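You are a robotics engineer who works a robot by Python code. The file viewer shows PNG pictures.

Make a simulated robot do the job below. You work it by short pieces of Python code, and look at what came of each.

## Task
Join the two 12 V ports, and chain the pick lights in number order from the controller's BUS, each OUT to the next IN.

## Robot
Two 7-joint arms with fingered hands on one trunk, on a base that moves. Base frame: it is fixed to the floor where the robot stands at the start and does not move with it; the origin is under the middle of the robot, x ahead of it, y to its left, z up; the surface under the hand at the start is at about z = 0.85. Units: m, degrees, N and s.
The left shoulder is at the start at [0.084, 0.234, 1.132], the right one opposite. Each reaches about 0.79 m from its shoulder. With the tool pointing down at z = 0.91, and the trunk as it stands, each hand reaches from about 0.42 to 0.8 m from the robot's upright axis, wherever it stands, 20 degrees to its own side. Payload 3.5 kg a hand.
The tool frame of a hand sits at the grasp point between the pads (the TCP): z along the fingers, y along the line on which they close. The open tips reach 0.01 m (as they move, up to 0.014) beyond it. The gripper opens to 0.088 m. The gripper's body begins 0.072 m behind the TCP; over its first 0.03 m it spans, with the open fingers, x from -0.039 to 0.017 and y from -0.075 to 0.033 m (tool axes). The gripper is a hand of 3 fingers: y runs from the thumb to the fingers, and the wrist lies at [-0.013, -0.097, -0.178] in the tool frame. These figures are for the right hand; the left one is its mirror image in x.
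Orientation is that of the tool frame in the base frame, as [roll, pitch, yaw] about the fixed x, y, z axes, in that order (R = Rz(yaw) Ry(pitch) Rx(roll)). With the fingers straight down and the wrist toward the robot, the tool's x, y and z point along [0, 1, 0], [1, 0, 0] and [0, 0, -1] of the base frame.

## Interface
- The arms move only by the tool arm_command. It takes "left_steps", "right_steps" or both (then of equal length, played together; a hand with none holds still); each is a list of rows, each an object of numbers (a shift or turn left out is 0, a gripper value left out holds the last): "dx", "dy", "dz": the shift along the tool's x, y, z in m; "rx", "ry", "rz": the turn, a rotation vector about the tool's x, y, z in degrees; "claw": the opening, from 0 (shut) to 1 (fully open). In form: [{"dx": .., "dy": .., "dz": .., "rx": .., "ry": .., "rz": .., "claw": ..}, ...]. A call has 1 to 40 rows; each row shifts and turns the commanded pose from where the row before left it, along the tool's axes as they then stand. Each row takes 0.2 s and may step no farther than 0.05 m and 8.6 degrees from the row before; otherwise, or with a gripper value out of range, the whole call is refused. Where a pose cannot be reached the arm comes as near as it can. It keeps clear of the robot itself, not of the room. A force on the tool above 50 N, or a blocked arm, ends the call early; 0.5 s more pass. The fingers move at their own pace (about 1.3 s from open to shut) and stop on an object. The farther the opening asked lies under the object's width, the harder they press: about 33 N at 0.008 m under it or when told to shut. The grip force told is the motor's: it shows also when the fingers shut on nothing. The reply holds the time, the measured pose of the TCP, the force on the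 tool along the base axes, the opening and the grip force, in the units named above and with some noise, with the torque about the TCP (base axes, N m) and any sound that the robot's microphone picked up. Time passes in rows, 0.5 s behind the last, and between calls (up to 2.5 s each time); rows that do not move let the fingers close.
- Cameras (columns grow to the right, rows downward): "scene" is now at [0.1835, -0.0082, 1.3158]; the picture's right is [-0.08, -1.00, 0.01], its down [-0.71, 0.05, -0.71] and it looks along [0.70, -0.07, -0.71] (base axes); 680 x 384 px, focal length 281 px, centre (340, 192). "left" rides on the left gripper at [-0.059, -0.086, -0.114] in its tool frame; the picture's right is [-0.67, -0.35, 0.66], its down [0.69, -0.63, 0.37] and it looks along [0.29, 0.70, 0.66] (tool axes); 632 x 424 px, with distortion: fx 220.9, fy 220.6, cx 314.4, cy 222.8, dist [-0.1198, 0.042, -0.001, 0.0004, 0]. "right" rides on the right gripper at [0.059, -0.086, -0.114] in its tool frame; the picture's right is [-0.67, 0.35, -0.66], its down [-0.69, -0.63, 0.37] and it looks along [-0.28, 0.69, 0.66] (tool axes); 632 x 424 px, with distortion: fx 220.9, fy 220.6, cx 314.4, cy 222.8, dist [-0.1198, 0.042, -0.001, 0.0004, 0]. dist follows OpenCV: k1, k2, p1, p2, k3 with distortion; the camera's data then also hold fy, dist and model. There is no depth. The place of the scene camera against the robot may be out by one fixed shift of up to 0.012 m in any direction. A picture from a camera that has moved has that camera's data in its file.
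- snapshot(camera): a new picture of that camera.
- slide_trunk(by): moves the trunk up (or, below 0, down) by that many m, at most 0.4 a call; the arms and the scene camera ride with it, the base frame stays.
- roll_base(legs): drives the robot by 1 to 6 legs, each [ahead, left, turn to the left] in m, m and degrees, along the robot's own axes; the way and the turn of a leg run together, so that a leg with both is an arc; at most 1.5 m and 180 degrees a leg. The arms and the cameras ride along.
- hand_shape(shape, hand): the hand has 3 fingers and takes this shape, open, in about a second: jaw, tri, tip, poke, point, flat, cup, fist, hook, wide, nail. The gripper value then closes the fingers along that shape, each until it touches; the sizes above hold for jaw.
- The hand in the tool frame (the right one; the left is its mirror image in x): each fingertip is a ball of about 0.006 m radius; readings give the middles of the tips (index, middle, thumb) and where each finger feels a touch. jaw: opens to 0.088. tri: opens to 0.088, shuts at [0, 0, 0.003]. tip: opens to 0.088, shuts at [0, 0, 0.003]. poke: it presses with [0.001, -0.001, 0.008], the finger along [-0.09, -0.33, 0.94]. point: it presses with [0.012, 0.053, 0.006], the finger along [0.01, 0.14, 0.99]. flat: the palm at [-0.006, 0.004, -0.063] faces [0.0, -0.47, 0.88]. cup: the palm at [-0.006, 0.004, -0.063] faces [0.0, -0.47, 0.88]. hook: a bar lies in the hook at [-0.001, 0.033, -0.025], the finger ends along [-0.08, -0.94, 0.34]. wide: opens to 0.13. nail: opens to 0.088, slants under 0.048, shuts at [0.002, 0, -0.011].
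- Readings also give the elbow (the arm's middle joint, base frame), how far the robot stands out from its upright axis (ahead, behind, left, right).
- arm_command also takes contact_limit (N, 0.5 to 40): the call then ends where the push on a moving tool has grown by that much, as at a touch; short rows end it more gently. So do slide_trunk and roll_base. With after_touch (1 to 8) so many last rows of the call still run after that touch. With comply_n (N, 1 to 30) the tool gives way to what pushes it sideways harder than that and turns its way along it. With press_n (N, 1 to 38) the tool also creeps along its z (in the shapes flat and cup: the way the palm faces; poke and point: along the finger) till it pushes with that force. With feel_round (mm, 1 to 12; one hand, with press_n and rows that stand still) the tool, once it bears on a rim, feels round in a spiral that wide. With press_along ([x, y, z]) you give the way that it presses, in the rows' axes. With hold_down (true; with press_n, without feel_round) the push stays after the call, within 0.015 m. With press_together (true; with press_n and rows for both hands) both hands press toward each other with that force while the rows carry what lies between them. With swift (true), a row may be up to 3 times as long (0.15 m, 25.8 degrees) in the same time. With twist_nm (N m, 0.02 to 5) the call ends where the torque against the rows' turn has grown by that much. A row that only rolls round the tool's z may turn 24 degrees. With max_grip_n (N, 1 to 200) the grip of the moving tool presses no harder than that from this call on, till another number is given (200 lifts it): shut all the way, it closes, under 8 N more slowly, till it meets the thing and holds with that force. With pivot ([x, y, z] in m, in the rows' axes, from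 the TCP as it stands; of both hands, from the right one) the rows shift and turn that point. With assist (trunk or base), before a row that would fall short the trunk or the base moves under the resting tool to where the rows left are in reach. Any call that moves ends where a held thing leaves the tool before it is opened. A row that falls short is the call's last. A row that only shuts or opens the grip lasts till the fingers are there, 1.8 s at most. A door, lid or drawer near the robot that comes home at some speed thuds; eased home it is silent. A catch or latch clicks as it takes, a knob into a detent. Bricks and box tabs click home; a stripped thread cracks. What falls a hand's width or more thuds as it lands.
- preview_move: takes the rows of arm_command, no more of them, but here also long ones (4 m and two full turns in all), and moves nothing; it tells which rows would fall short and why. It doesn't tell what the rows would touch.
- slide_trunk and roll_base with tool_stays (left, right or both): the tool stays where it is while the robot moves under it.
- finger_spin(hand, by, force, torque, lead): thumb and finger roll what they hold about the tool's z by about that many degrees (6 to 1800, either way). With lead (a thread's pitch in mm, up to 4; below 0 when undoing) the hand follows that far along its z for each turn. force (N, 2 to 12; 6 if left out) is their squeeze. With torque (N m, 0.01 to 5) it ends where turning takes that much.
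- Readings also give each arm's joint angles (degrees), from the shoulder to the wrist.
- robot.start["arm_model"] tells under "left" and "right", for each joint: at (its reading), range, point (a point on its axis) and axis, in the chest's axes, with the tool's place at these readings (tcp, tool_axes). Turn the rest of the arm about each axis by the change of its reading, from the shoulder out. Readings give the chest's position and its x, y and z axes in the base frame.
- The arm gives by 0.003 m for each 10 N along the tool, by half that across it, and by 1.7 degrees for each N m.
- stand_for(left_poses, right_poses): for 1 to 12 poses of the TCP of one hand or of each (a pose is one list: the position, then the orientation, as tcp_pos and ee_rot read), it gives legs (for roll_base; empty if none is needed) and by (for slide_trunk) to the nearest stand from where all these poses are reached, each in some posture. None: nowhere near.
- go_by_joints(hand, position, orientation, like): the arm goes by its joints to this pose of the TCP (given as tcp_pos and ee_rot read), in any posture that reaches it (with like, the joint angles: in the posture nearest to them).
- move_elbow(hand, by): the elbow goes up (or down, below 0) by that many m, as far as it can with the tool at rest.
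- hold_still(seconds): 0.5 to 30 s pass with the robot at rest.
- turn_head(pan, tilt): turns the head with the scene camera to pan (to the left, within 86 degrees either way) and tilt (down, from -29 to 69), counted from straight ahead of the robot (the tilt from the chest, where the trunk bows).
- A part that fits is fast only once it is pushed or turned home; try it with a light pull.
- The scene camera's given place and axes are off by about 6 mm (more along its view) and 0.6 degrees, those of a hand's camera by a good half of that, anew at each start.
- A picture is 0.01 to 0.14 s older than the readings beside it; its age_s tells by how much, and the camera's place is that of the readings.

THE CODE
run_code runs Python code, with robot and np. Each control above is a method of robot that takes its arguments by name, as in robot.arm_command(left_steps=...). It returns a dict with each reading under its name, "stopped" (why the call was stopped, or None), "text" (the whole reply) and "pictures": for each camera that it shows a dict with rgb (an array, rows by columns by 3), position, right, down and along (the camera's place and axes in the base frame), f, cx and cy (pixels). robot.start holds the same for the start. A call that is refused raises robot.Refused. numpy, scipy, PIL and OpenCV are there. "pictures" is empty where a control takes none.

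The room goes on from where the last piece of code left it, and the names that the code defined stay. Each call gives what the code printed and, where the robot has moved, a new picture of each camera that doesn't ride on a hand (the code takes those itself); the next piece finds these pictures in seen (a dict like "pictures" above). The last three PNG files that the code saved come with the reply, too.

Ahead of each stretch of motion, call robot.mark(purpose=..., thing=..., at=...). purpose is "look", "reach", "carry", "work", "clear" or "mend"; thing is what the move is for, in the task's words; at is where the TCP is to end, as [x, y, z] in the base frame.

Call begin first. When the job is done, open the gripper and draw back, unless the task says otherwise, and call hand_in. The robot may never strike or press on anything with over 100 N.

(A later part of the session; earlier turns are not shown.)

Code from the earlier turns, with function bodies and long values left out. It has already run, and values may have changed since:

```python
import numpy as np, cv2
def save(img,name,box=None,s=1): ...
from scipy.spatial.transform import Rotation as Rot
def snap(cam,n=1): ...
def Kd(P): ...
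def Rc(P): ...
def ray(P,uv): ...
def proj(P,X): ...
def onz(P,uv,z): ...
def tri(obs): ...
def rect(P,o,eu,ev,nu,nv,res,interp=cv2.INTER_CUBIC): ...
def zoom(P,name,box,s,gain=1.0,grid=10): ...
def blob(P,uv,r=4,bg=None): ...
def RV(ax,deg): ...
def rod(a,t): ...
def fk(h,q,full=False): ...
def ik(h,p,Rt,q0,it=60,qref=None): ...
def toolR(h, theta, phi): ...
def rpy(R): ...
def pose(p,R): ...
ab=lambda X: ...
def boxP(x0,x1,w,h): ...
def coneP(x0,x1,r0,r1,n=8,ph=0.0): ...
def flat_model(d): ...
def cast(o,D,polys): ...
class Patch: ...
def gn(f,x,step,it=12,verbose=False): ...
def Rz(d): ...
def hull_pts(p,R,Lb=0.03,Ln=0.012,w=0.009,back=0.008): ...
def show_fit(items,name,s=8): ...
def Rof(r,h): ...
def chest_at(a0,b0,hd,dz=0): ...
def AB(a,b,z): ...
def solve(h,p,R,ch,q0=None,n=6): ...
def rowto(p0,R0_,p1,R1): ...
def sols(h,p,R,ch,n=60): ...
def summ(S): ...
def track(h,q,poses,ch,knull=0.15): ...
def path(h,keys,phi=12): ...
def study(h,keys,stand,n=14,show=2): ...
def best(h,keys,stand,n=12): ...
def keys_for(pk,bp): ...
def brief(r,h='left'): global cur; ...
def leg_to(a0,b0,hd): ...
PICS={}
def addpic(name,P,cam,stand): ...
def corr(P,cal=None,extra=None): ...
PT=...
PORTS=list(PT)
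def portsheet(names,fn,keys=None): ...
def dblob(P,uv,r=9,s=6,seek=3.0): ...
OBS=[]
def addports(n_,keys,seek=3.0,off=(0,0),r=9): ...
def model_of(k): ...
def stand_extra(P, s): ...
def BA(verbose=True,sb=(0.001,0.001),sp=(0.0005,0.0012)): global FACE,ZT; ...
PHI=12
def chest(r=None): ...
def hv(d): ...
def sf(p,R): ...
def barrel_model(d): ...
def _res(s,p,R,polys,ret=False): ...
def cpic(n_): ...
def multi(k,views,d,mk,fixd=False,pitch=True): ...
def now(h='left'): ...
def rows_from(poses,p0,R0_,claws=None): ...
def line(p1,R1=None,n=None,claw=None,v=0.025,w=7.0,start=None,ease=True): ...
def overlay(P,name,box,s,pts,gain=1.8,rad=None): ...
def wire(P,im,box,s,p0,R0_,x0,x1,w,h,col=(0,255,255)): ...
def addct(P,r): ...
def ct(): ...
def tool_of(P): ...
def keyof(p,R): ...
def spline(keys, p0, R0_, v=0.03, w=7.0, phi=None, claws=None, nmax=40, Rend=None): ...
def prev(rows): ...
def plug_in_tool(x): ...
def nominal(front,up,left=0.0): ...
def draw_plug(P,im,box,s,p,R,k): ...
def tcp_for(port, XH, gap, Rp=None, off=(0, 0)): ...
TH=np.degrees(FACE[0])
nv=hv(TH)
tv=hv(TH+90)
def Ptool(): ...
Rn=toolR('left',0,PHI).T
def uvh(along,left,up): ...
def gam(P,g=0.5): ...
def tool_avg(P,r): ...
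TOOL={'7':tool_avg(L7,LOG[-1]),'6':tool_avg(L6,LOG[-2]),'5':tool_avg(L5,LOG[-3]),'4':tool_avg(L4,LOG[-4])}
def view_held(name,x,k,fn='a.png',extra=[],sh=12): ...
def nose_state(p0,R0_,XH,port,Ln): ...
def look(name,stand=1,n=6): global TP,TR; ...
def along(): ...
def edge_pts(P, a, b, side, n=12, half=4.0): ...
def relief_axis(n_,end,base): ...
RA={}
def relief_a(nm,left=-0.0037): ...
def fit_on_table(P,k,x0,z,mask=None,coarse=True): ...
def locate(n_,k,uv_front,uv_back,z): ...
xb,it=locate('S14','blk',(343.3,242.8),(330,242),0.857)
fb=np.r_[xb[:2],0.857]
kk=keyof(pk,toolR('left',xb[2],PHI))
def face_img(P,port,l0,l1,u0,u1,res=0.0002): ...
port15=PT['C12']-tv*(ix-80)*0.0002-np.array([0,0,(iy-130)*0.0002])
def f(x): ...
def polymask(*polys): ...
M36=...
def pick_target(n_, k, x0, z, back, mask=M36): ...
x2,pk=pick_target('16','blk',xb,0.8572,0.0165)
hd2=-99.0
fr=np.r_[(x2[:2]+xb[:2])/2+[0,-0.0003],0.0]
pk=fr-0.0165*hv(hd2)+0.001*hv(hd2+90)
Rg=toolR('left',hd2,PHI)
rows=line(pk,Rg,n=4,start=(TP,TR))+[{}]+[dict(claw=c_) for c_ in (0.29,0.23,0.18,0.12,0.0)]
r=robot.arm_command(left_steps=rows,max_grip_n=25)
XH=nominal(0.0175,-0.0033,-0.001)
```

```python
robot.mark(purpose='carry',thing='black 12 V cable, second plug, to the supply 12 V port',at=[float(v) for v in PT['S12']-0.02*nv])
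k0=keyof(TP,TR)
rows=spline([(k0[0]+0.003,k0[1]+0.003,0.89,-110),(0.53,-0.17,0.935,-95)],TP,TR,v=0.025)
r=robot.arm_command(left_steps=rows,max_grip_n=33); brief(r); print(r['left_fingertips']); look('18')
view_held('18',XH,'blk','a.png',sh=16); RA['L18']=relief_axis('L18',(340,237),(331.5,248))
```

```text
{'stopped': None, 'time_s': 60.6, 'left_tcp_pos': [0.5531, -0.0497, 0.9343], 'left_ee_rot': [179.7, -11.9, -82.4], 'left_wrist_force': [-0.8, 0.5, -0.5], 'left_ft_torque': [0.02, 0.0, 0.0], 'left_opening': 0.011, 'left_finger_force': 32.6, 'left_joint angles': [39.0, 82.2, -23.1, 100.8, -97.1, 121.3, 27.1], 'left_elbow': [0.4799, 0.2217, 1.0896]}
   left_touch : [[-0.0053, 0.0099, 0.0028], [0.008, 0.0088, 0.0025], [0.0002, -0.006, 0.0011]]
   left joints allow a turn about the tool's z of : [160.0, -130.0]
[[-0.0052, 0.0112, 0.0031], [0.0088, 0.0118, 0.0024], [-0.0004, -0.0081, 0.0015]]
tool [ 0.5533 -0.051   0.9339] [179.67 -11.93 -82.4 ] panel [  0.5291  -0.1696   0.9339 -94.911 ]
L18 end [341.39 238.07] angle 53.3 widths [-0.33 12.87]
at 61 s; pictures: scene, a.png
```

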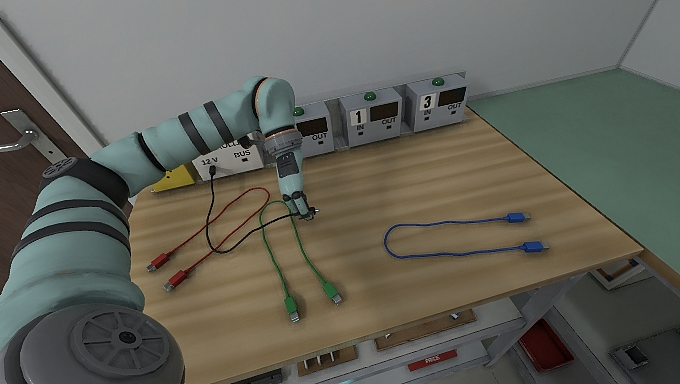

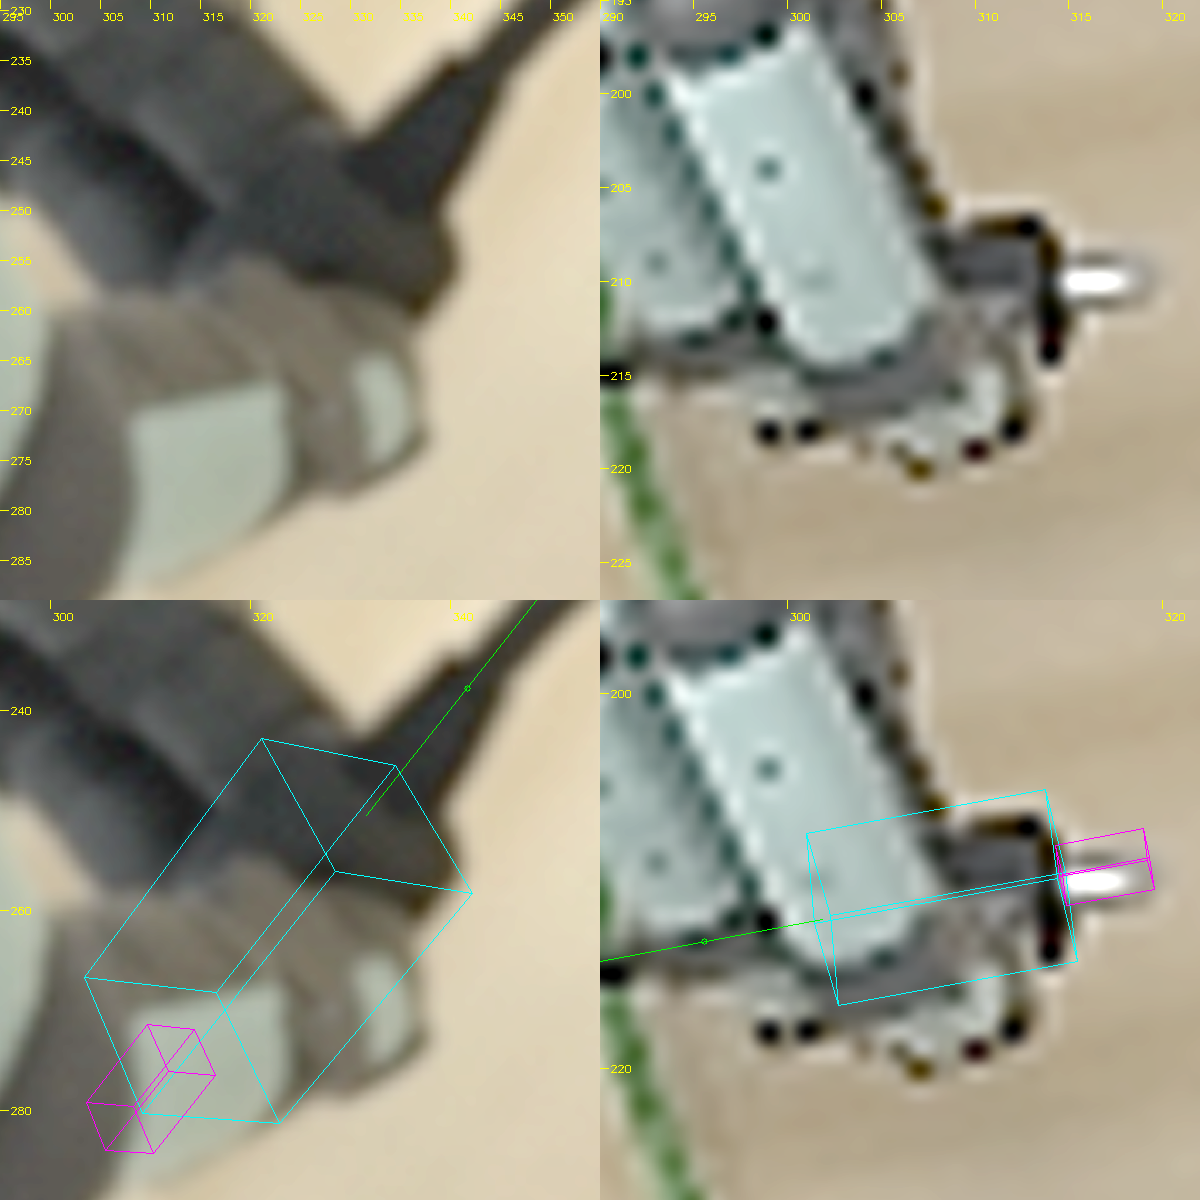

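```python
XH=nominal(0.0173,-0.0045,-0.0016); XH[3:5]=2,-0.5
pe,Re=tcp_for(PT['S12'],XH,0.040); ke=keyof(pe,Re); print(ke)
rows=spline([(0.59,-0.06,0.96,-60),(0.655,0.08,0.945,-20),(0.70,0.14,0.915,-3),ke],TP,TR,v=0.035,Rend=Re)
pf,_=tcp_for(PT['S12'],XH,-0.004)
if prev(rows+line(pf,Re,n=2,start=(pe,Re))):
    r=robot.arm_command(left_steps=rows); brief(r); print(r['left_fingertips']); look('19')
    zoom(PICS['L19'],'a.png',(0,0,632,424),2,1.6,grid=50); view_held('19',XH,'blk','b.png',[PT['S12']]); RA['L19']=relief_axis('L19',(341,238),(332.5,249))
```

```text
[ 0.72667163  0.14786758  0.90694335 -2.00379228]
19 rows: every row is in reach
{'stopped': None, 'time_s': 64.4, 'left_tcp_pos': [0.6782, 0.3039, 0.9095], 'left_ee_rot': [179.9, -12.6, 10.6], 'left_wrist_force': [0.5, -0.1, -0.2], 'left_ft_torque': [-0.01, 0.02, 0.01], 'left_opening': 0.0111, 'left_finger_force': 33.6, 'left_joint angles': [-22.6, 76.1, 42.2, 62.1, -96.3, 97.9, 57.6], 'left_elbow': [0.354, 0.3309, 1.071]}
   left_touch : [[-0.0047, 0.0093, 0.003], [0.0089, 0.0085, 0.0031], [-0.0013, -0.0049, 0.001]]
   left joints allow a turn about the tool's z of : [250.0, -90.0]
[[-0.0052, 0.0112, 0.0031], [0.0082, 0.0114, 0.0022], [-0.0008, -0.0093, 0.0011]]
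tool [0.678  0.3038 0.9093] [179.86 -12.6   10.58] panel [ 0.7277  0.1497  0.9093 -1.926 ]
L19 end [341.15 238.12] angle 50.1 widths [-0.17 12.31]
at 64 s; pictures: scene, a.png, b.png
```

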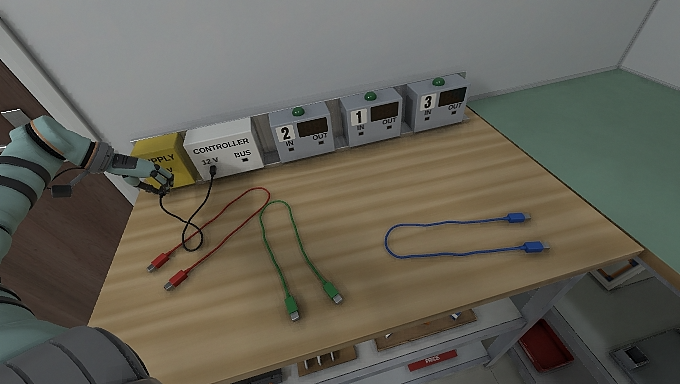

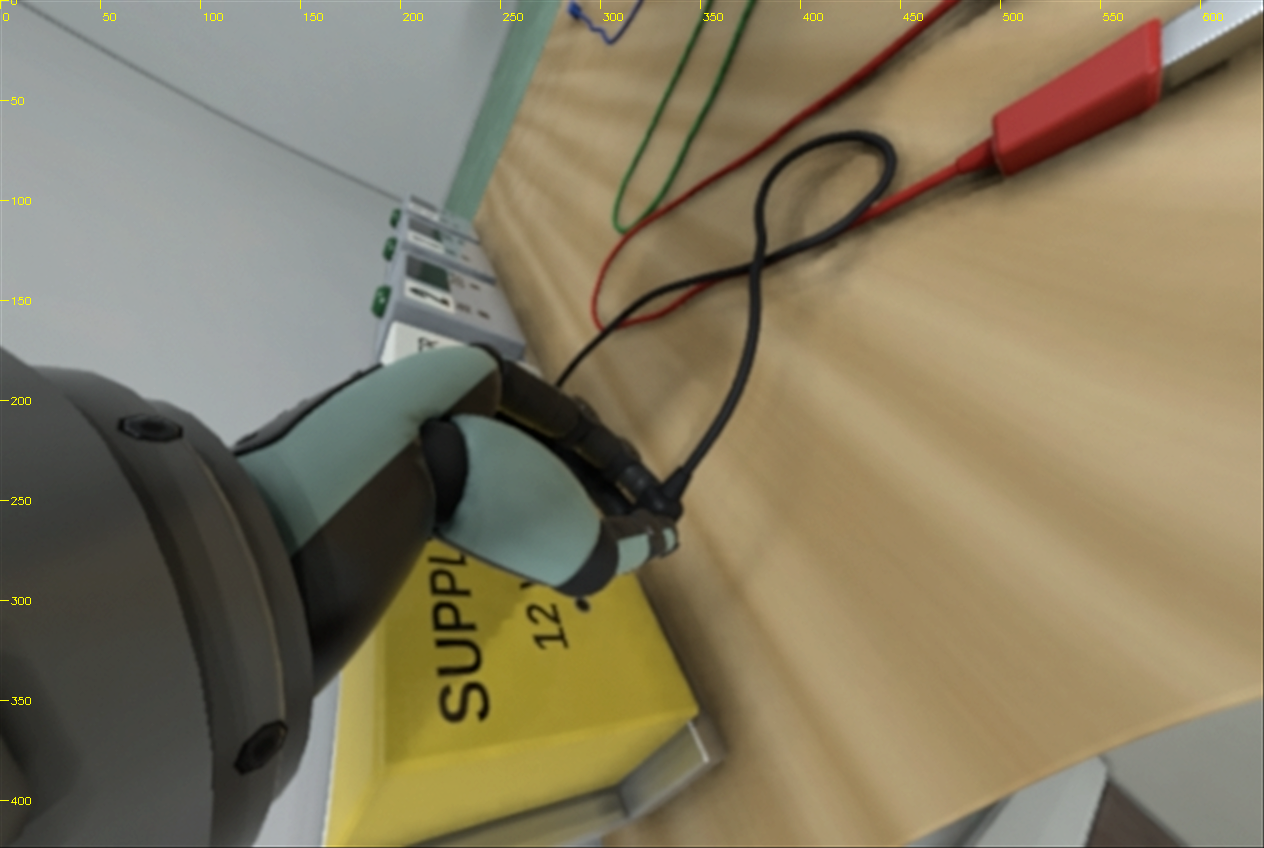

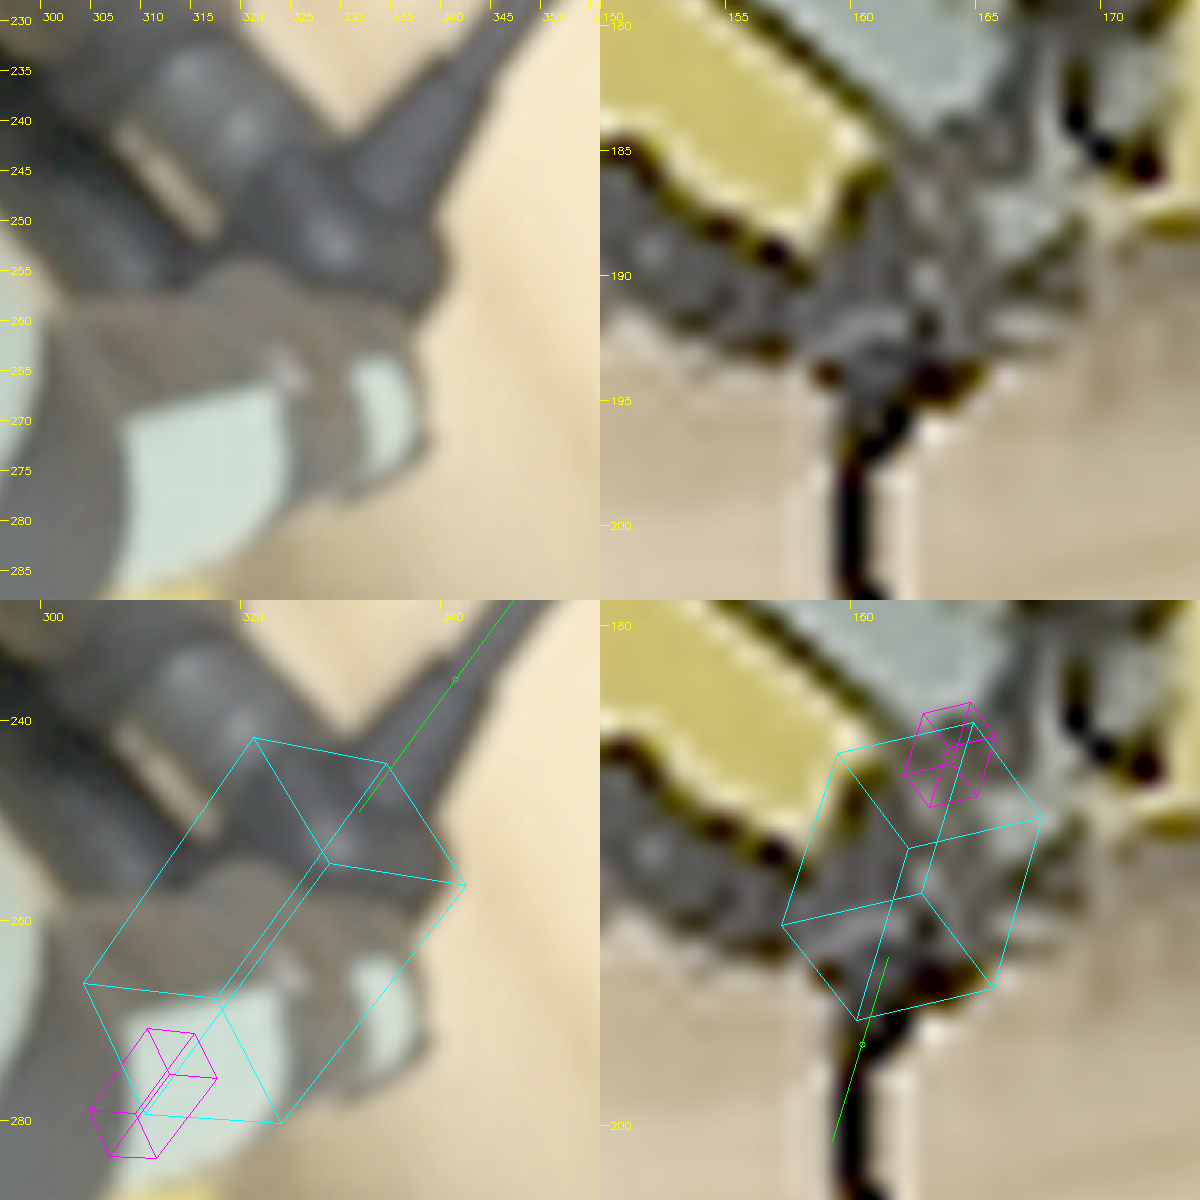

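```python
def see_port(nm,ports,r=7):
    P=corr(PICS['L'+nm])
    for k in ports:
        u0=proj(P,PT[k]); uv=dblob(P,u0,r=r if k==ports[0] else 5,seek=3); print(k,u0.round(2),uv.round(2)); OBS.append(('L'+nm,k,uv,0.25 if k==ports[0] else 0.4))
def port_rel(nm,k):
    # the port as this very picture saw it, carried into the averaged tool pose
    Pc=cpic('L'+nm); Pt=Ptool(); Xc=(PT[k]-Pc['position'])@Rc(Pc); Xt=Pt['position']+Rc(Pt)@Xc; p0,R0_=TOOL[nm]; return p0+R0_@Xt
see_port('19',['S12','2IN','2OUT'],r=5); addports('S19',['BUS','2IN','2OUT','1IN','1OUT','3IN','3OUT']); D=BA(1,sp=(0.0006,0.0012))
po=port_rel('19','S12'); print(((po-PT['S12'])@Rz(TH)*1000).round(1)); print(nose_state(TP,TR,XH,po,0.009))
p1,R1_=tcp_for(po,XH,0.014)
r=robot.arm_command(left_steps=line(p1,R1_,n=4,start=(TP,TR))+[{}]); brief(r); look('20'); print(nose_state(TP,TR,XH,po,0.009))
```

```text
S12 [291.85 303.84] [290.89 302.07]
2IN [242.21 158.47] [241.59 157.14]
2OUT [237.65 144.34] [237.15 143.23]
S [-4.4 -1.4 -9.9] [-0.12 -0.09 -0.08] +- [1.2 1.5 1.1] [0.13 0.11 0.09]
L [-0.8  4.5  2.3] [0.16 0.17 0.39] +- [0.5 0.5 0.8] [0.09 0.1  0.09]
R [-0.3 -0.9 -0.5] [0.17 0.2  0.25] +- [1.4 1.2 1.1] [0.14 0.14 0.11]
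stands {0: [-0.4, -0.0, -0.3], 1: [0.4, 0.0, 0.3]}
face 12.52 [0.7833 0.9032] table 0.8505 +- [2.6 1.  0.8] 0.6
{'L0': np.float64(0.14), 'L1': np.float64(0.05), 'L19': np.float64(0.09), 'L2': np.float64(0.09), 'L7': np.float64(0.06), 'R0': np.float64(0.11), 'R1': np.float64(0.06), 'S0': np.float64(0.14), 'S1': np.float64(0.15), 'S14': np.float64(0.04), 'S19': np.float64(0.04), 'S7': np.float64(0.04), 'tips': np.float64(0.14)}
1IN [ 0.8416 -0.1768  0.9032] [ 0.7833 -0.3549  0.9032] [1.2 1.3 0.8]
1OUT [ 0.8589 -0.2547  0.9032] [ 0.7833 -0.4346  0.9032] [1.3 1.4 0.8]
2IN [0.8004 0.0086 0.9032] [ 0.7832 -0.1649  0.9032] [1.  1.2 0.8]
2OUT [ 0.8178 -0.0694  0.9032] [ 0.7834 -0.2449  0.9032] [1.1 1.3 0.8]
3IN [ 0.8828 -0.3621  0.9032] [ 0.7834 -0.5446  0.9032] [1.5 1.5 0.8]
3OUT [ 0.9001 -0.4401  0.9032] [ 0.7834 -0.6245  0.9032] [1.7 1.7 0.8]
BUS [0.7743 0.1259 0.9032] [ 0.7832 -0.0448  0.9032] [1.  1.2 0.8]
C12 [0.7571 0.2041 0.9032] [0.7834 0.0353 0.9032] [1.1 1.1 0.8]
S12 [0.7331 0.3115 0.9032] [0.7832 0.1453 0.9032] [1.2 1.1 0.8]
[-0.3 -0.4  0.8]
tip: depth -29.0 left 2.6 up 0.9 mm; yaw 0.0 pitch 0.1
{'stopped': None, 'time_s': 65.5, 'left_tcp_pos': [0.7016, 0.3076, 0.9081], 'left_ee_rot': [-179.6, -12.6, 10.4], 'left_wrist_force': [-0.3, -0.4, -0.3], 'left_ft_torque': [0.0, -0.01, 0.07], 'left_opening': 0.011, 'left_finger_force': 32.8, 'left_joint angles': [-14.0, 80.1, 33.6, 52.7, -95.7, 99.2, 53.4], 'left_elbow': [0.3781, 0.3175, 1.0782]}
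   left_touch : [[-0.0054, 0.0091, 0.0033], [0.0098, 0.0078, 0.0008], [-0.0016, -0.0061, 0.001]]
   left joints allow a turn about the tool's z of : [50.0, -90.0]
tool [0.7015 0.3069 0.908 ] [-179.61  -12.62   10.4 ] panel [ 0.7514  0.1477  0.908  -2.1053]
tip: depth -5.3 left 0.6 up -0.4 mm; yaw -0.0 pitch 0.1
at 66 s; pictures: scene
```

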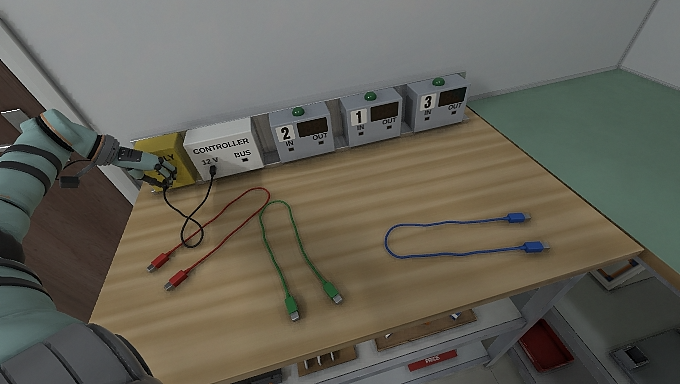

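```python
robot.mark(purpose='work',thing='push the black plug home in the supply 12 V port',at=[float(v) for v in tcp_for(po,XH,0)[0]])
rows=line(TP+0.004*nv-0.0004*tv,TR,n=2,start=(TP,TR))+[{}]*12
r=robot.arm_command(left_steps=rows,press_n=15,press_along=along()); brief(r); print(r['left_fingertips']); look('21'); print(nose_state(TP,TR,XH,po,0.009))
RA['L21']=relief_axis('L21',(343,235),(335,246))
def relief_a(nm,port,left=-0.003):
    Pt=Ptool(); v=Rn.T@ray(Pt,RA['L'+nm][0]); o=Rn.T@Pt['position']; X=Rn@(o+v*(left-o[1])/v[1]); p0,R0_=TOOL[nm]; return ((p0+R0_@X-port)@Rz(TH)*1000).round(1)
print(relief_a('21',po),relief_a('13',PT['C12'])); view_held('21',XH,'blk','a.png',[po])
```

```text
{'stopped': None, 'time_s': 68.5, 'left_tcp_pos': [0.7135, 0.3074, 0.9087], 'left_ee_rot': [-179.7, -12.3, 10.3], 'left_wrist_force': [-12.5, -5.4, 0.3], 'left_ft_torque': [-0.03, 0.08, -0.04], 'left_opening': 0.0109, 'left_finger_force': 33.5, 'left_joint angles': [-6.1, 82.3, 26.1, 45.4, -95.9, 101.3, 49.6], 'left_elbow': [0.3979, 0.305, 1.0817]}
   left_mean force : [-9.63, -3.5, -0.57]
   left_touch : [[-0.0057, 0.0086, 0.0029], [0.0098, 0.0086, 0.0028], [-0.0022, -0.0049, 0.0013]]
   right_mean force : [0.06, 0.0, -0.04]
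   left joints allow a turn about the tool's z of : [20.0, -90.0]
[[-0.0052, 0.0112, 0.0031], [0.0099, 0.0107, 0.0022], [-0.0014, -0.0092, 0.001]]
tool [0.7132 0.308  0.909 ] [-179.65  -12.3    10.27] panel [ 0.763   0.1463  0.909  -2.2352]
tip: depth 6.3 left -0.9 up 0.5 mm; yaw -0.2 pitch -0.2
L21 end [341.7  234.09] angle 58.5 widths [-0.38 13.39]
[-40.6  -0.8   1.5] [-40.5   0.4   2.9]
at 69 s; pictures: scene, a.png
```

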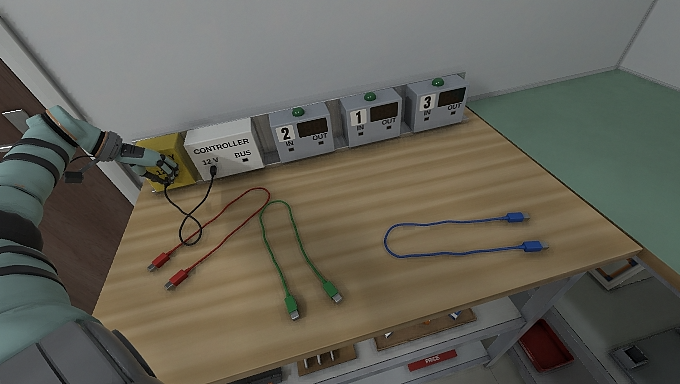

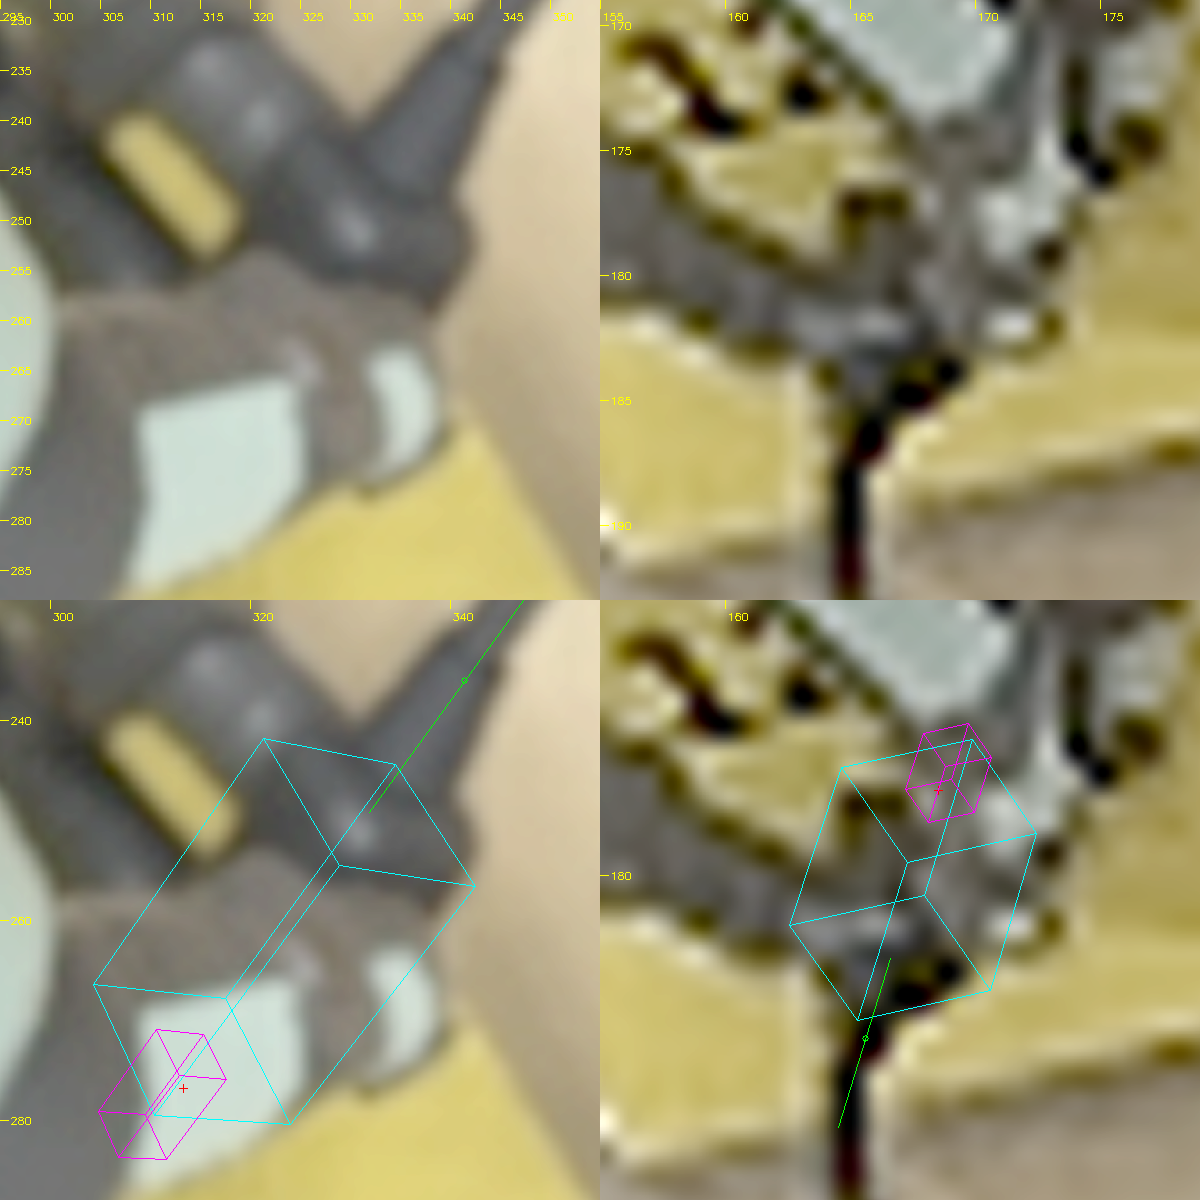

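```python
r=robot.arm_command(left_steps=[{}]*9,press_n=20,press_along=along()); brief(r); print(r['left_fingertips']); look('22'); print(nose_state(TP,TR,XH,po,0.009))
RA['L22']=relief_axis('L22',(343,233),(335,245)); print(relief_a('22',po)); view_held('22',XH,'blk','a.png',[po])
```

```text
{'stopped': None, 'time_s': 70.6, 'left_tcp_pos': [0.7177, 0.3089, 0.9081], 'left_ee_rot': [-179.6, -12.4, 10.3], 'left_wrist_force': [-16.3, -4.4, -1.4], 'left_ft_torque': [-0.01, 0.04, -0.08], 'left_opening': 0.0101, 'left_finger_force': 33.3, 'left_joint angles': [-2.5, 82.9, 22.9, 42.2, -96.3, 102.2, 47.8], 'left_elbow': [0.409, 0.2952, 1.0851]}
   left_mean force : [-13.82, -3.45, -1.36]
   left_touch : [[-0.0059, 0.009, 0.0027], [0.0101, 0.0074, 0.002], [-0.0031, -0.0046, 0.0007]]
   right_mean force : [-0.21, -0.07, 0.02]
   left joints allow a turn about the tool's z of : [10.0, -90.0]
   heard : snap
[[-0.0053, 0.011, 0.003], [0.0099, 0.0107, 0.0022], [-0.0026, -0.0075, 0.0013]]
tool [0.7182 0.3092 0.9083] [-179.62  -12.42   10.29] panel [ 0.7681  0.1463  0.9083 -2.2169]
tip: depth 11.4 left -0.8 up -0.1 mm; yaw -0.1 pitch -0.1
L22 end [343.63 233.42] angle 55.9 widths [-0.3  13.24]
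[-36.3  -0.8  -0.3]
at 71 s; pictures: scene, a.png
```

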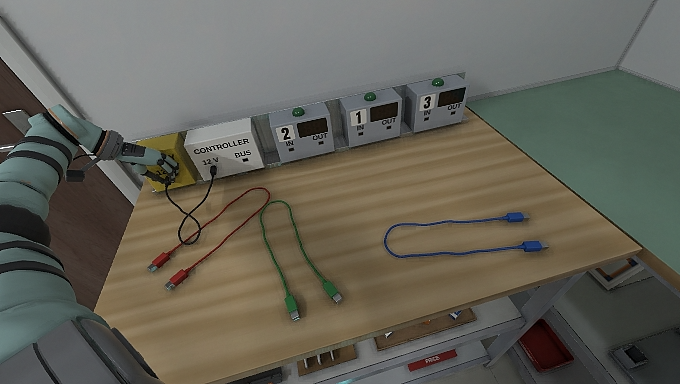

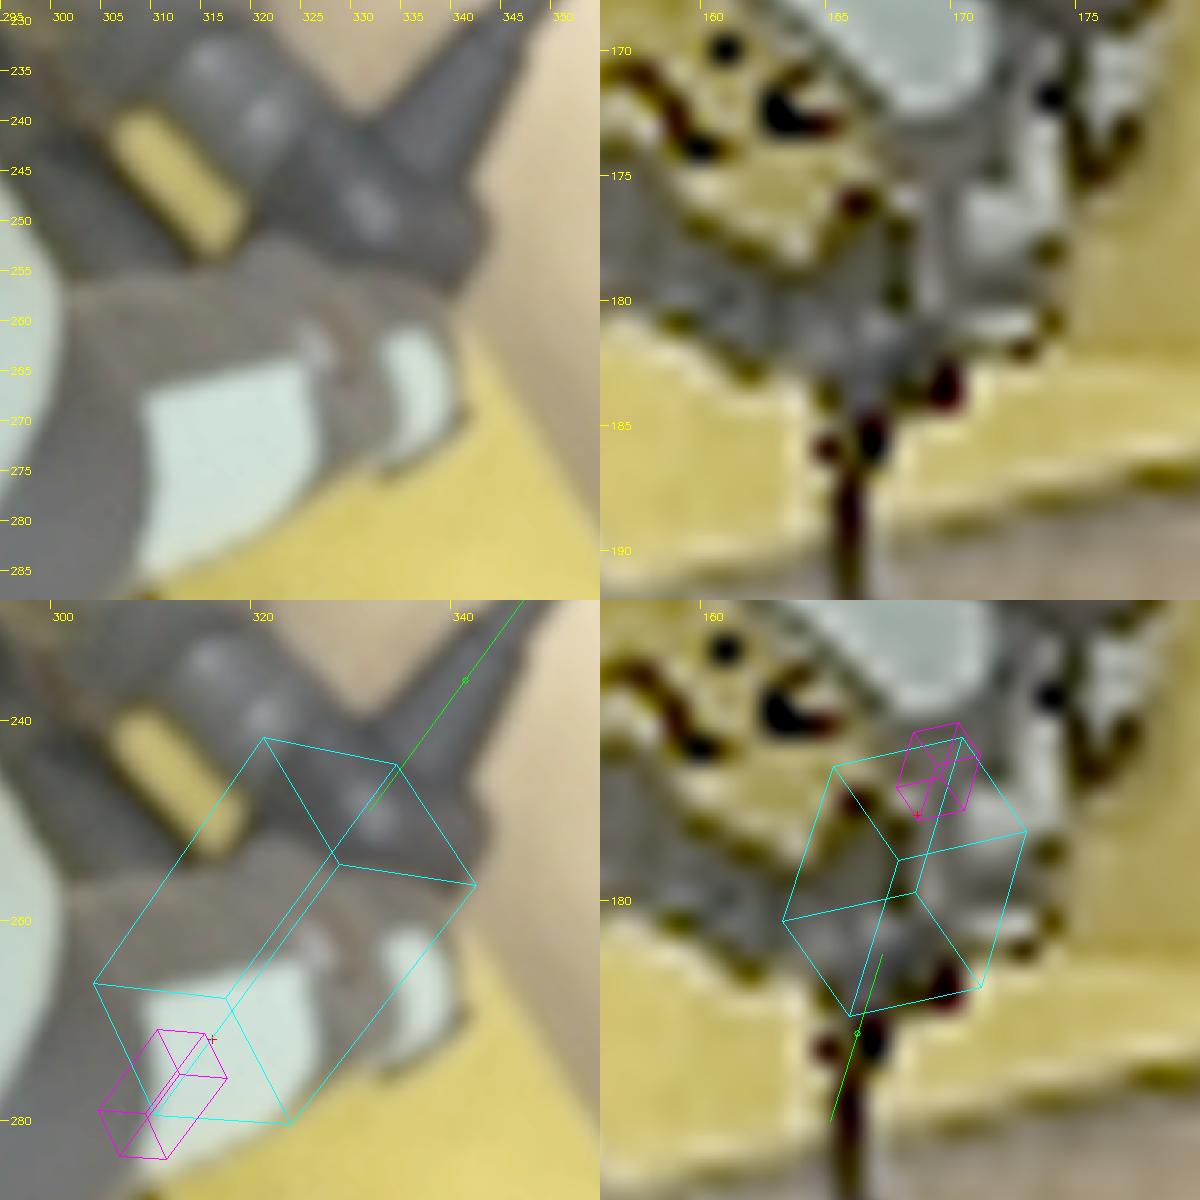

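```python
def release(port,end,claw=0.4):
    p1=TP-0.005*nv; p2=TP-0.016*nv+[0,0,0.026]
    pe=AB(*end[:3]); Re=toolR('left',TH+end[3],PHI)
    rows=line(p1,TR,n=1,start=(TP,TR))+rows_from([(p1,TR)]*3,p1,TR,[0.25,0.36,claw])+spline([keyof(p2,TR),end],p1,TR,v=0.02)
    return rows
end=(0.7144,PT['S12']@tv-0.006,0.9554,-8.7)
robot.mark(purpose='clear',thing='black plug in the supply 12 V port',at=[float(v) for v in AB(*end[:3])])
r=robot.arm_command(left_steps=release('S12',end)); brief(r); look('23')
A=face_img(cpic('L19'),PT['S12'],-0.02,0.04,-0.06,0.06); B=face_img(cpic('L23'),PT['S12'],-0.02,0.04,-0.06,0.06); C_=face_img(cpic('L15'),PT['C12'],-0.02,0.04,-0.06,0.06)
T=A[130:255,80:195].mean(2).astype(np.float32); m=cv2.matchTemplate(B.mean(2).astype(np.float32),T,cv2.TM_CCOEFF_NORMED); iy,ix=np.unravel_index(m.argmax(),m.shape); print((ix-80)*0.2,(iy-130)*0.2,m.max())
port23=PT['S12']-tv*(ix-80)*0.0002-np.array([0,0,(iy-130)*0.0002])
ims=[]
for n_,po_ in (('L15',port15),('L23',port23)):
    P=cpic(n_); uv=np.round(proj(P,po_-0.015*nv)); box=(uv[0]-35,uv[1]-35,uv[0]+35,uv[1]+35)
    im=zoom(gam(P,0.7),None,box,10,1.5); draw_plug(P,im,box,10,po_-0.001*nv,Rz(TH),'blk'); ims.append(im)
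save(np.hstack(ims),'a.png'); zoom(PICS['S23'],'b.png',(130,120,410,330),5,1.4,grid=20)
```

```text
{'stopped': None, 'time_s': 74.4, 'left_tcp_pos': [0.6714, 0.2921, 0.9552], 'left_ee_rot': [-179.9, -12.4, 3.9], 'left_wrist_force': [-0.9, -0.3, 0.3], 'left_ft_torque': [0.02, -0.01, -0.01], 'left_opening': 0.0351, 'left_finger_force': 0.0, 'left_joint angles': [-27.5, 81.4, 46.4, 62.4, -93.9, 105.0, 52.4], 'left_elbow': [0.3572, 0.332, 1.1014]}
   left joints allow a turn about the tool's z of : [360.0, -90.0]
tool [0.6712 0.2922 0.9549] [-179.9   -12.42    3.87] panel [ 0.7185  0.1399  0.9549 -8.639 ]
0.4 1.2000000000000002 0.9408828
at 74 s; pictures: scene, a.png, b.png
```

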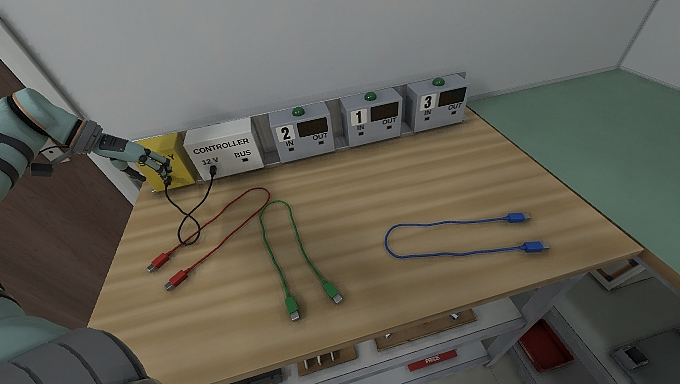

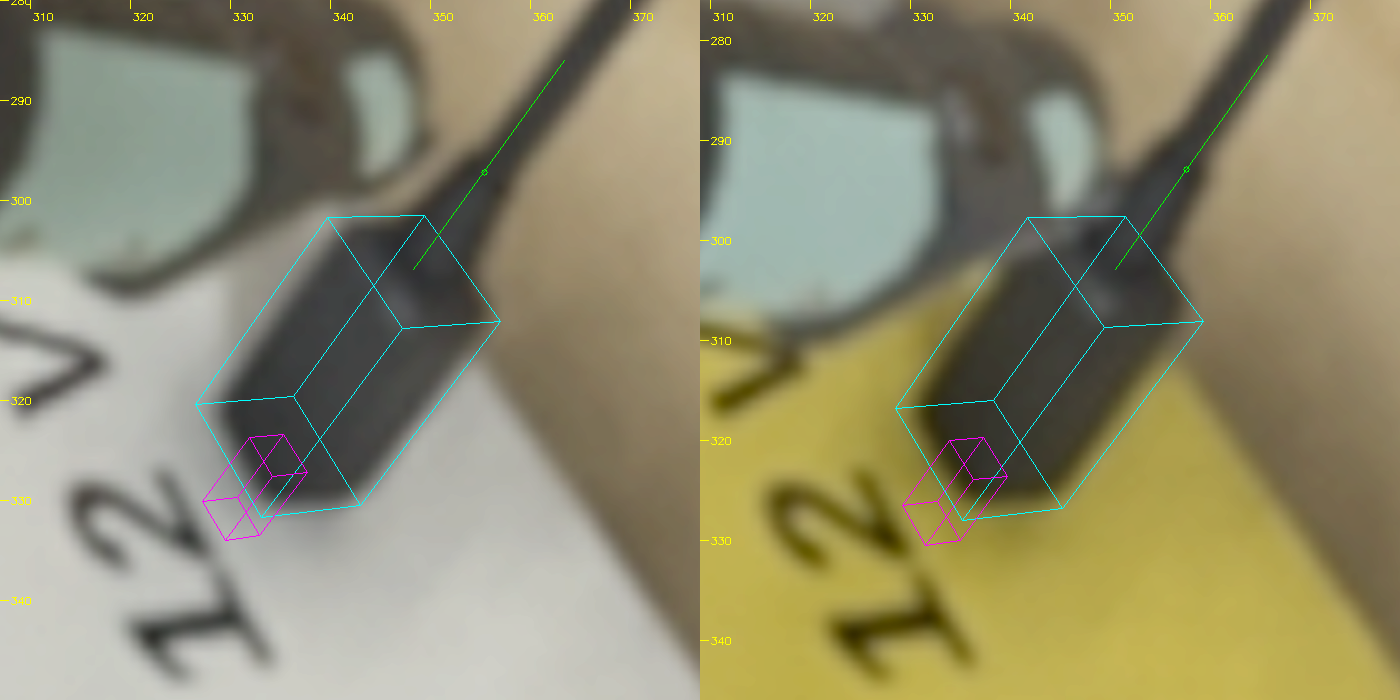

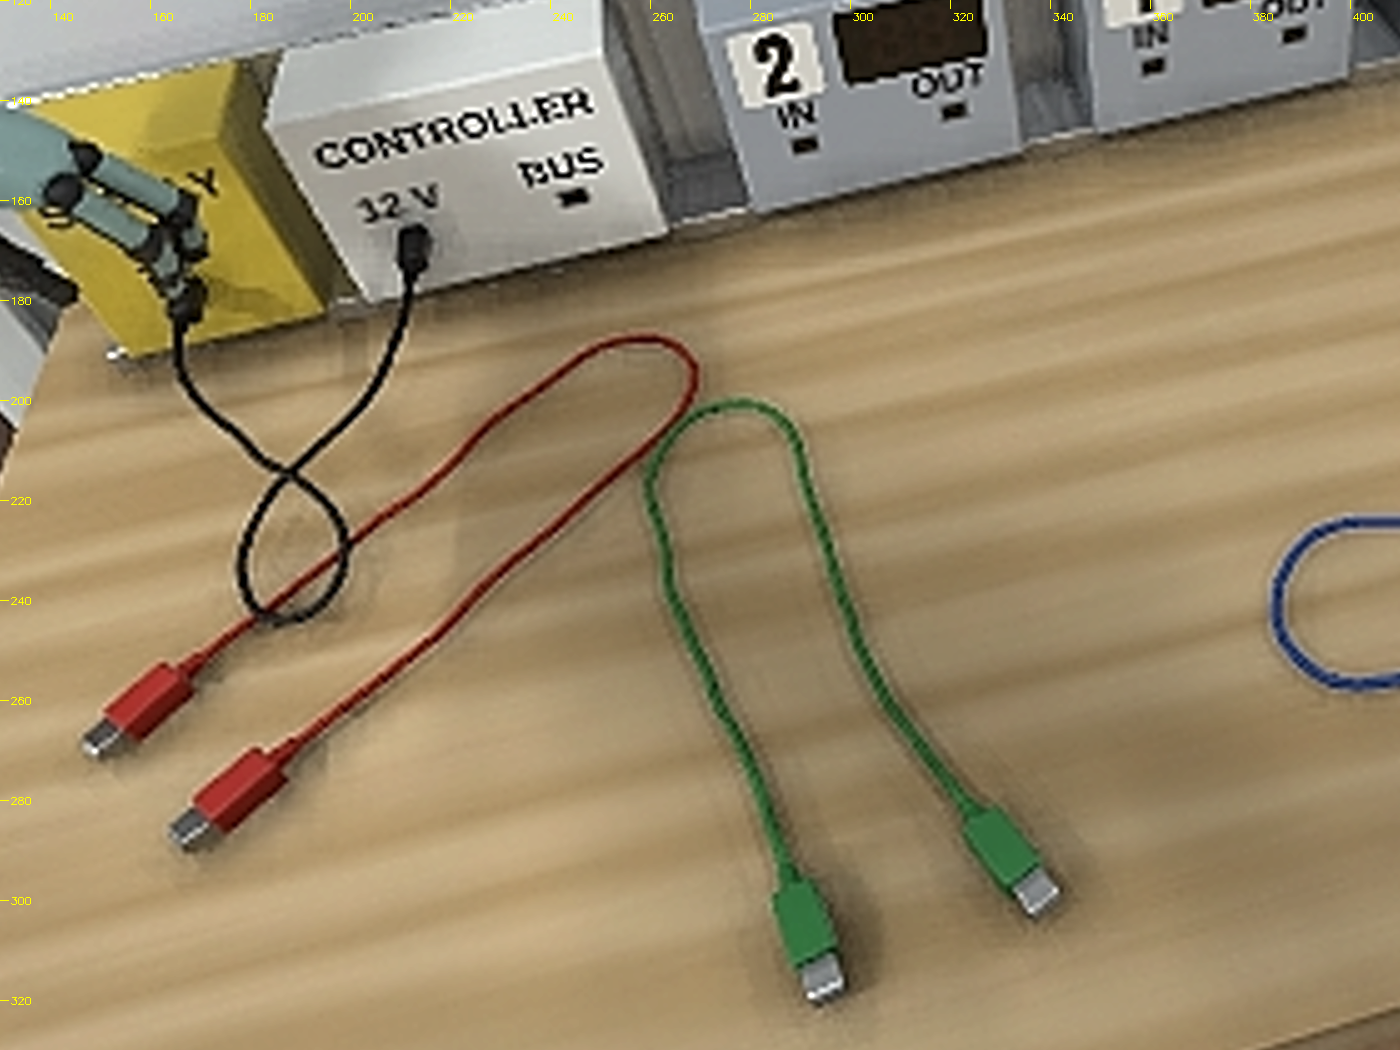

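```python
addports('S23',['BUS','2IN','2OUT','1IN','1OUT','3IN','3OUT']); D=BA(0,sp=(0.0006,0.0012))
ZP=0.857
xgR,i1=locate('S23','grn',(334.5,295),(326.5,283.5),ZP); xgL,i2=locate('S23','grn',(293,311.5),(288.5,297.5),ZP)
xrA,i3=locate('S23','red',(153.5,265),(166,255),ZP); xrB,i4=locate('S23','red',(171.5,283),(184.5,272.5),ZP)
xbF,i5=locate('S23','blu',(522,217),(508,217),ZP); xbN,i6=locate('S23','blu',(540,246),(524,246),ZP)
show_fit([i1,i2,i3,i4,i5,i6],'a.png',6)
def kof(x,back=0.018): 
    return keyof(np.r_[x[:2],0.861]-back*hv(x[2]),toolR('left',x[2],PHI))
for x in (xgR,xgL,xrA,xrB,xbF,xbN): print(kof(x).round(3))
```

```text
S23 grn front [ 4.152000e-01 -9.640000e-02 -1.455201e+02] panel [ 0.3845 -0.184   0.857 ] -158.0 res 8.3
S23 grn front [ 3.919000e-01 -2.590000e-02 -1.578214e+02] panel [ 0.3769 -0.1102  0.857 ] -170.3 res 8.8
S23 red front [  0.5082   0.2708 145.1642] panel [0.5547 0.1543 0.857 ] 132.7 res 12.1
S23 red front [  0.4643   0.216  141.2892] panel [0.5001 0.1104 0.857 ] 128.8 res 12.1
S23 blu front [  0.5527  -0.4769 -92.0764] panel [ 0.4363 -0.5852  0.857 ] -104.6 res 6.9
S23 blu front [  0.4826  -0.4751 -91.2076] panel [ 0.3683 -0.5683  0.857 ] -103.7 res 7.3
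[   0.401   -0.177    0.861 -158.027]
[ 3.95000e-01 -1.07000e-01  8.61000e-01 -1.70328e+02]
[  0.567   0.141   0.861 132.658]
[5.11000e-01 9.60000e-02 8.61000e-01 1.28783e+02]
[   0.441   -0.568    0.861 -104.583]
[   0.373   -0.551    0.861 -103.714]
at 74 s; pictures: a.png
```

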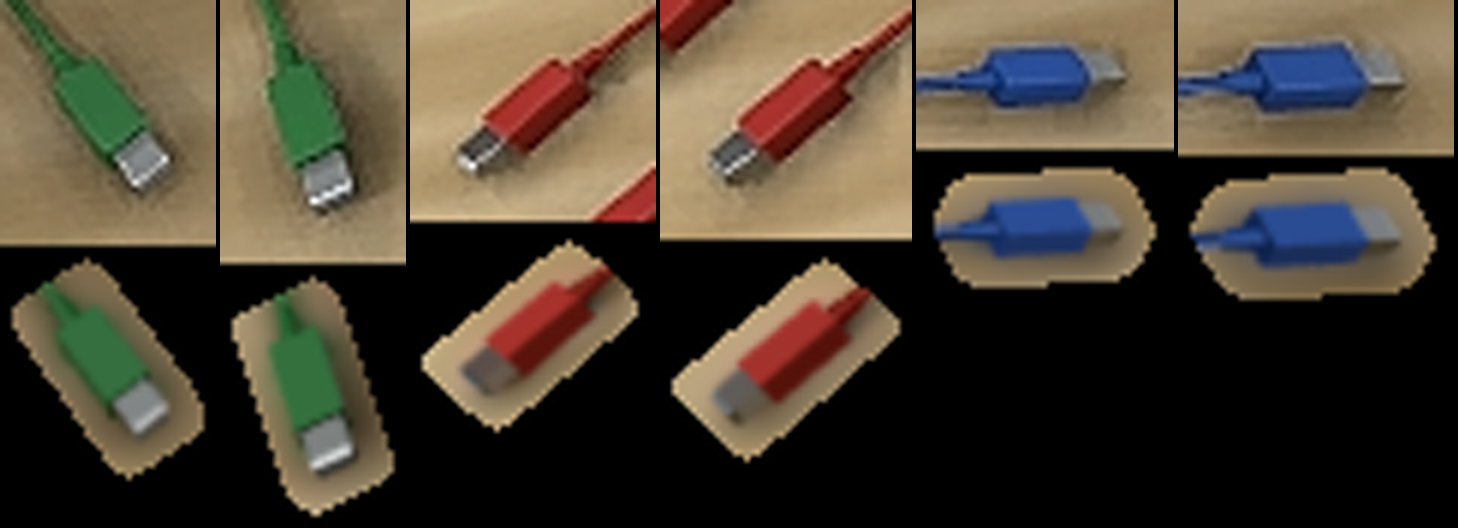

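```python
kR=kof(xgR); bB=PT['BUS']@tv
go=[(0.64,0.08,0.975,-35),(0.50,-0.08,0.95,-105),(kR[0]+0.01,kR[1]+0.008,0.905,kR[3]+5),(kR[0],kR[1],0.861,kR[3])]
back=[(kR[0]+0.01,kR[1]-0.01,0.90,-150),(0.52,-0.22,0.94,-90),(0.66,-0.10,0.93,-25),(0.72,bB,0.908,0),(0.768,bB,0.908,0)]
rows=spline(go+back,TP,TR,v=0.045,w=8); print(len(rows))
def merged(rows,k=2):
    out=[]
    for i in range(0,len(rows),k):
        p=np.zeros(3);R=np.eye(3)
        for r_ in rows[i:i+k]:
            p=p+R@[r_.get('dx',0),r_.get('dy',0),r_.get('dz',0)]; R=R@Rot.from_rotvec([r_.get('rx',0),r_.get('ry',0),r_.get('rz',0)],degrees=True).as_matrix()
        out.append(rowto(np.zeros(3),np.eye(3),p,R))
    return out
prev(merged(rows))
def best2(keys,stand,n=14):
    ch=chest_at(stand[0],stand[1],stand[2]-0.7); ps=path('left',keys); S=sols('left',*ps[-1],ch,n); b=None
    for s in S:
        if s[5]<0: continue
        r=track('left',s[:7],ps[::-1],ch)
        if r and r[2][:,2].min()>0.95:
            sc=min(r[1],r[0][:,3].min()-20)
            if b is None or sc>b[0]: b=(sc,)+r
    return b
bp={k:PT[k]@tv for k in PORTS}
jobs={'grnR>BUS':keys_for((0.401,-0.177,-158,0),bp['BUS']),'grnL>1IN':keys_for((0.395,-0.107,-170,0),bp['1IN']),
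'redA>1OUT':keys_for((0.567,0.141,132,0),bp['1OUT']),'redB>2IN':keys_for((0.51,0.05,115,0),bp['2IN']),'redB>2INccw':keys_for((0.51,0.05,115,360),bp['2IN']),
'bluF>2OUT':keys_for((0.441,-0.568,-104,0),bp['2OUT']),'bluN>3IN':keys_for((0.373,-0.551,-110,0),bp['3IN'])}
B0=np.arange(-0.45,-0.09,0.05); print(' '*18,' '.join('%5.2f'%b for b in B0))
for nm,ks in jobs.items():
    for hd in (-38,-48):
        print('%-13s %4d'%(nm,hd),' '.join('%5d'%r[0] if r else '    .' for r in [best2(ks,(0.01,b0,hd)) for b0 in B0]))
```

```text
51
26 rows: every row is in reach
                   -0.45 -0.40 -0.35 -0.30 -0.25 -0.20 -0.15 -0.10
grnR>BUS       -38     .     .     0     9    13    19    25    35
grnR>BUS       -48     .     .     1     7     7    10    17    23
grnL>1IN       -38     6     3     3     3     3     7     7     .
grnL>1IN       -48     9     .     .     .     3     3     5    12
redA>1OUT      -38     3     4     .     .    19     .     .     .
redA>1OUT      -48     3    15     5     .     .    14     .     .
redB>2IN       -38     5    14     .     9     3     .     .     .
redB>2IN       -48    12     .     3     .     .     .     .     .
redB>2INccw    -38     3     3     3     .     3     3     .     .
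redB>2INccw    -48     5     3     3     9     .     3     .     .
bluF>2OUT      -38    33     3    43    45    27     .     .     .
bluF>2OUT      -48    22    27    30    10    37    27     .     .
bluN>3IN       -38    28    30    17     .     .     .     .     .
bluN>3IN       -48    20    12    36    27     8     .     .     .
at 74 s; pictures: scene
```

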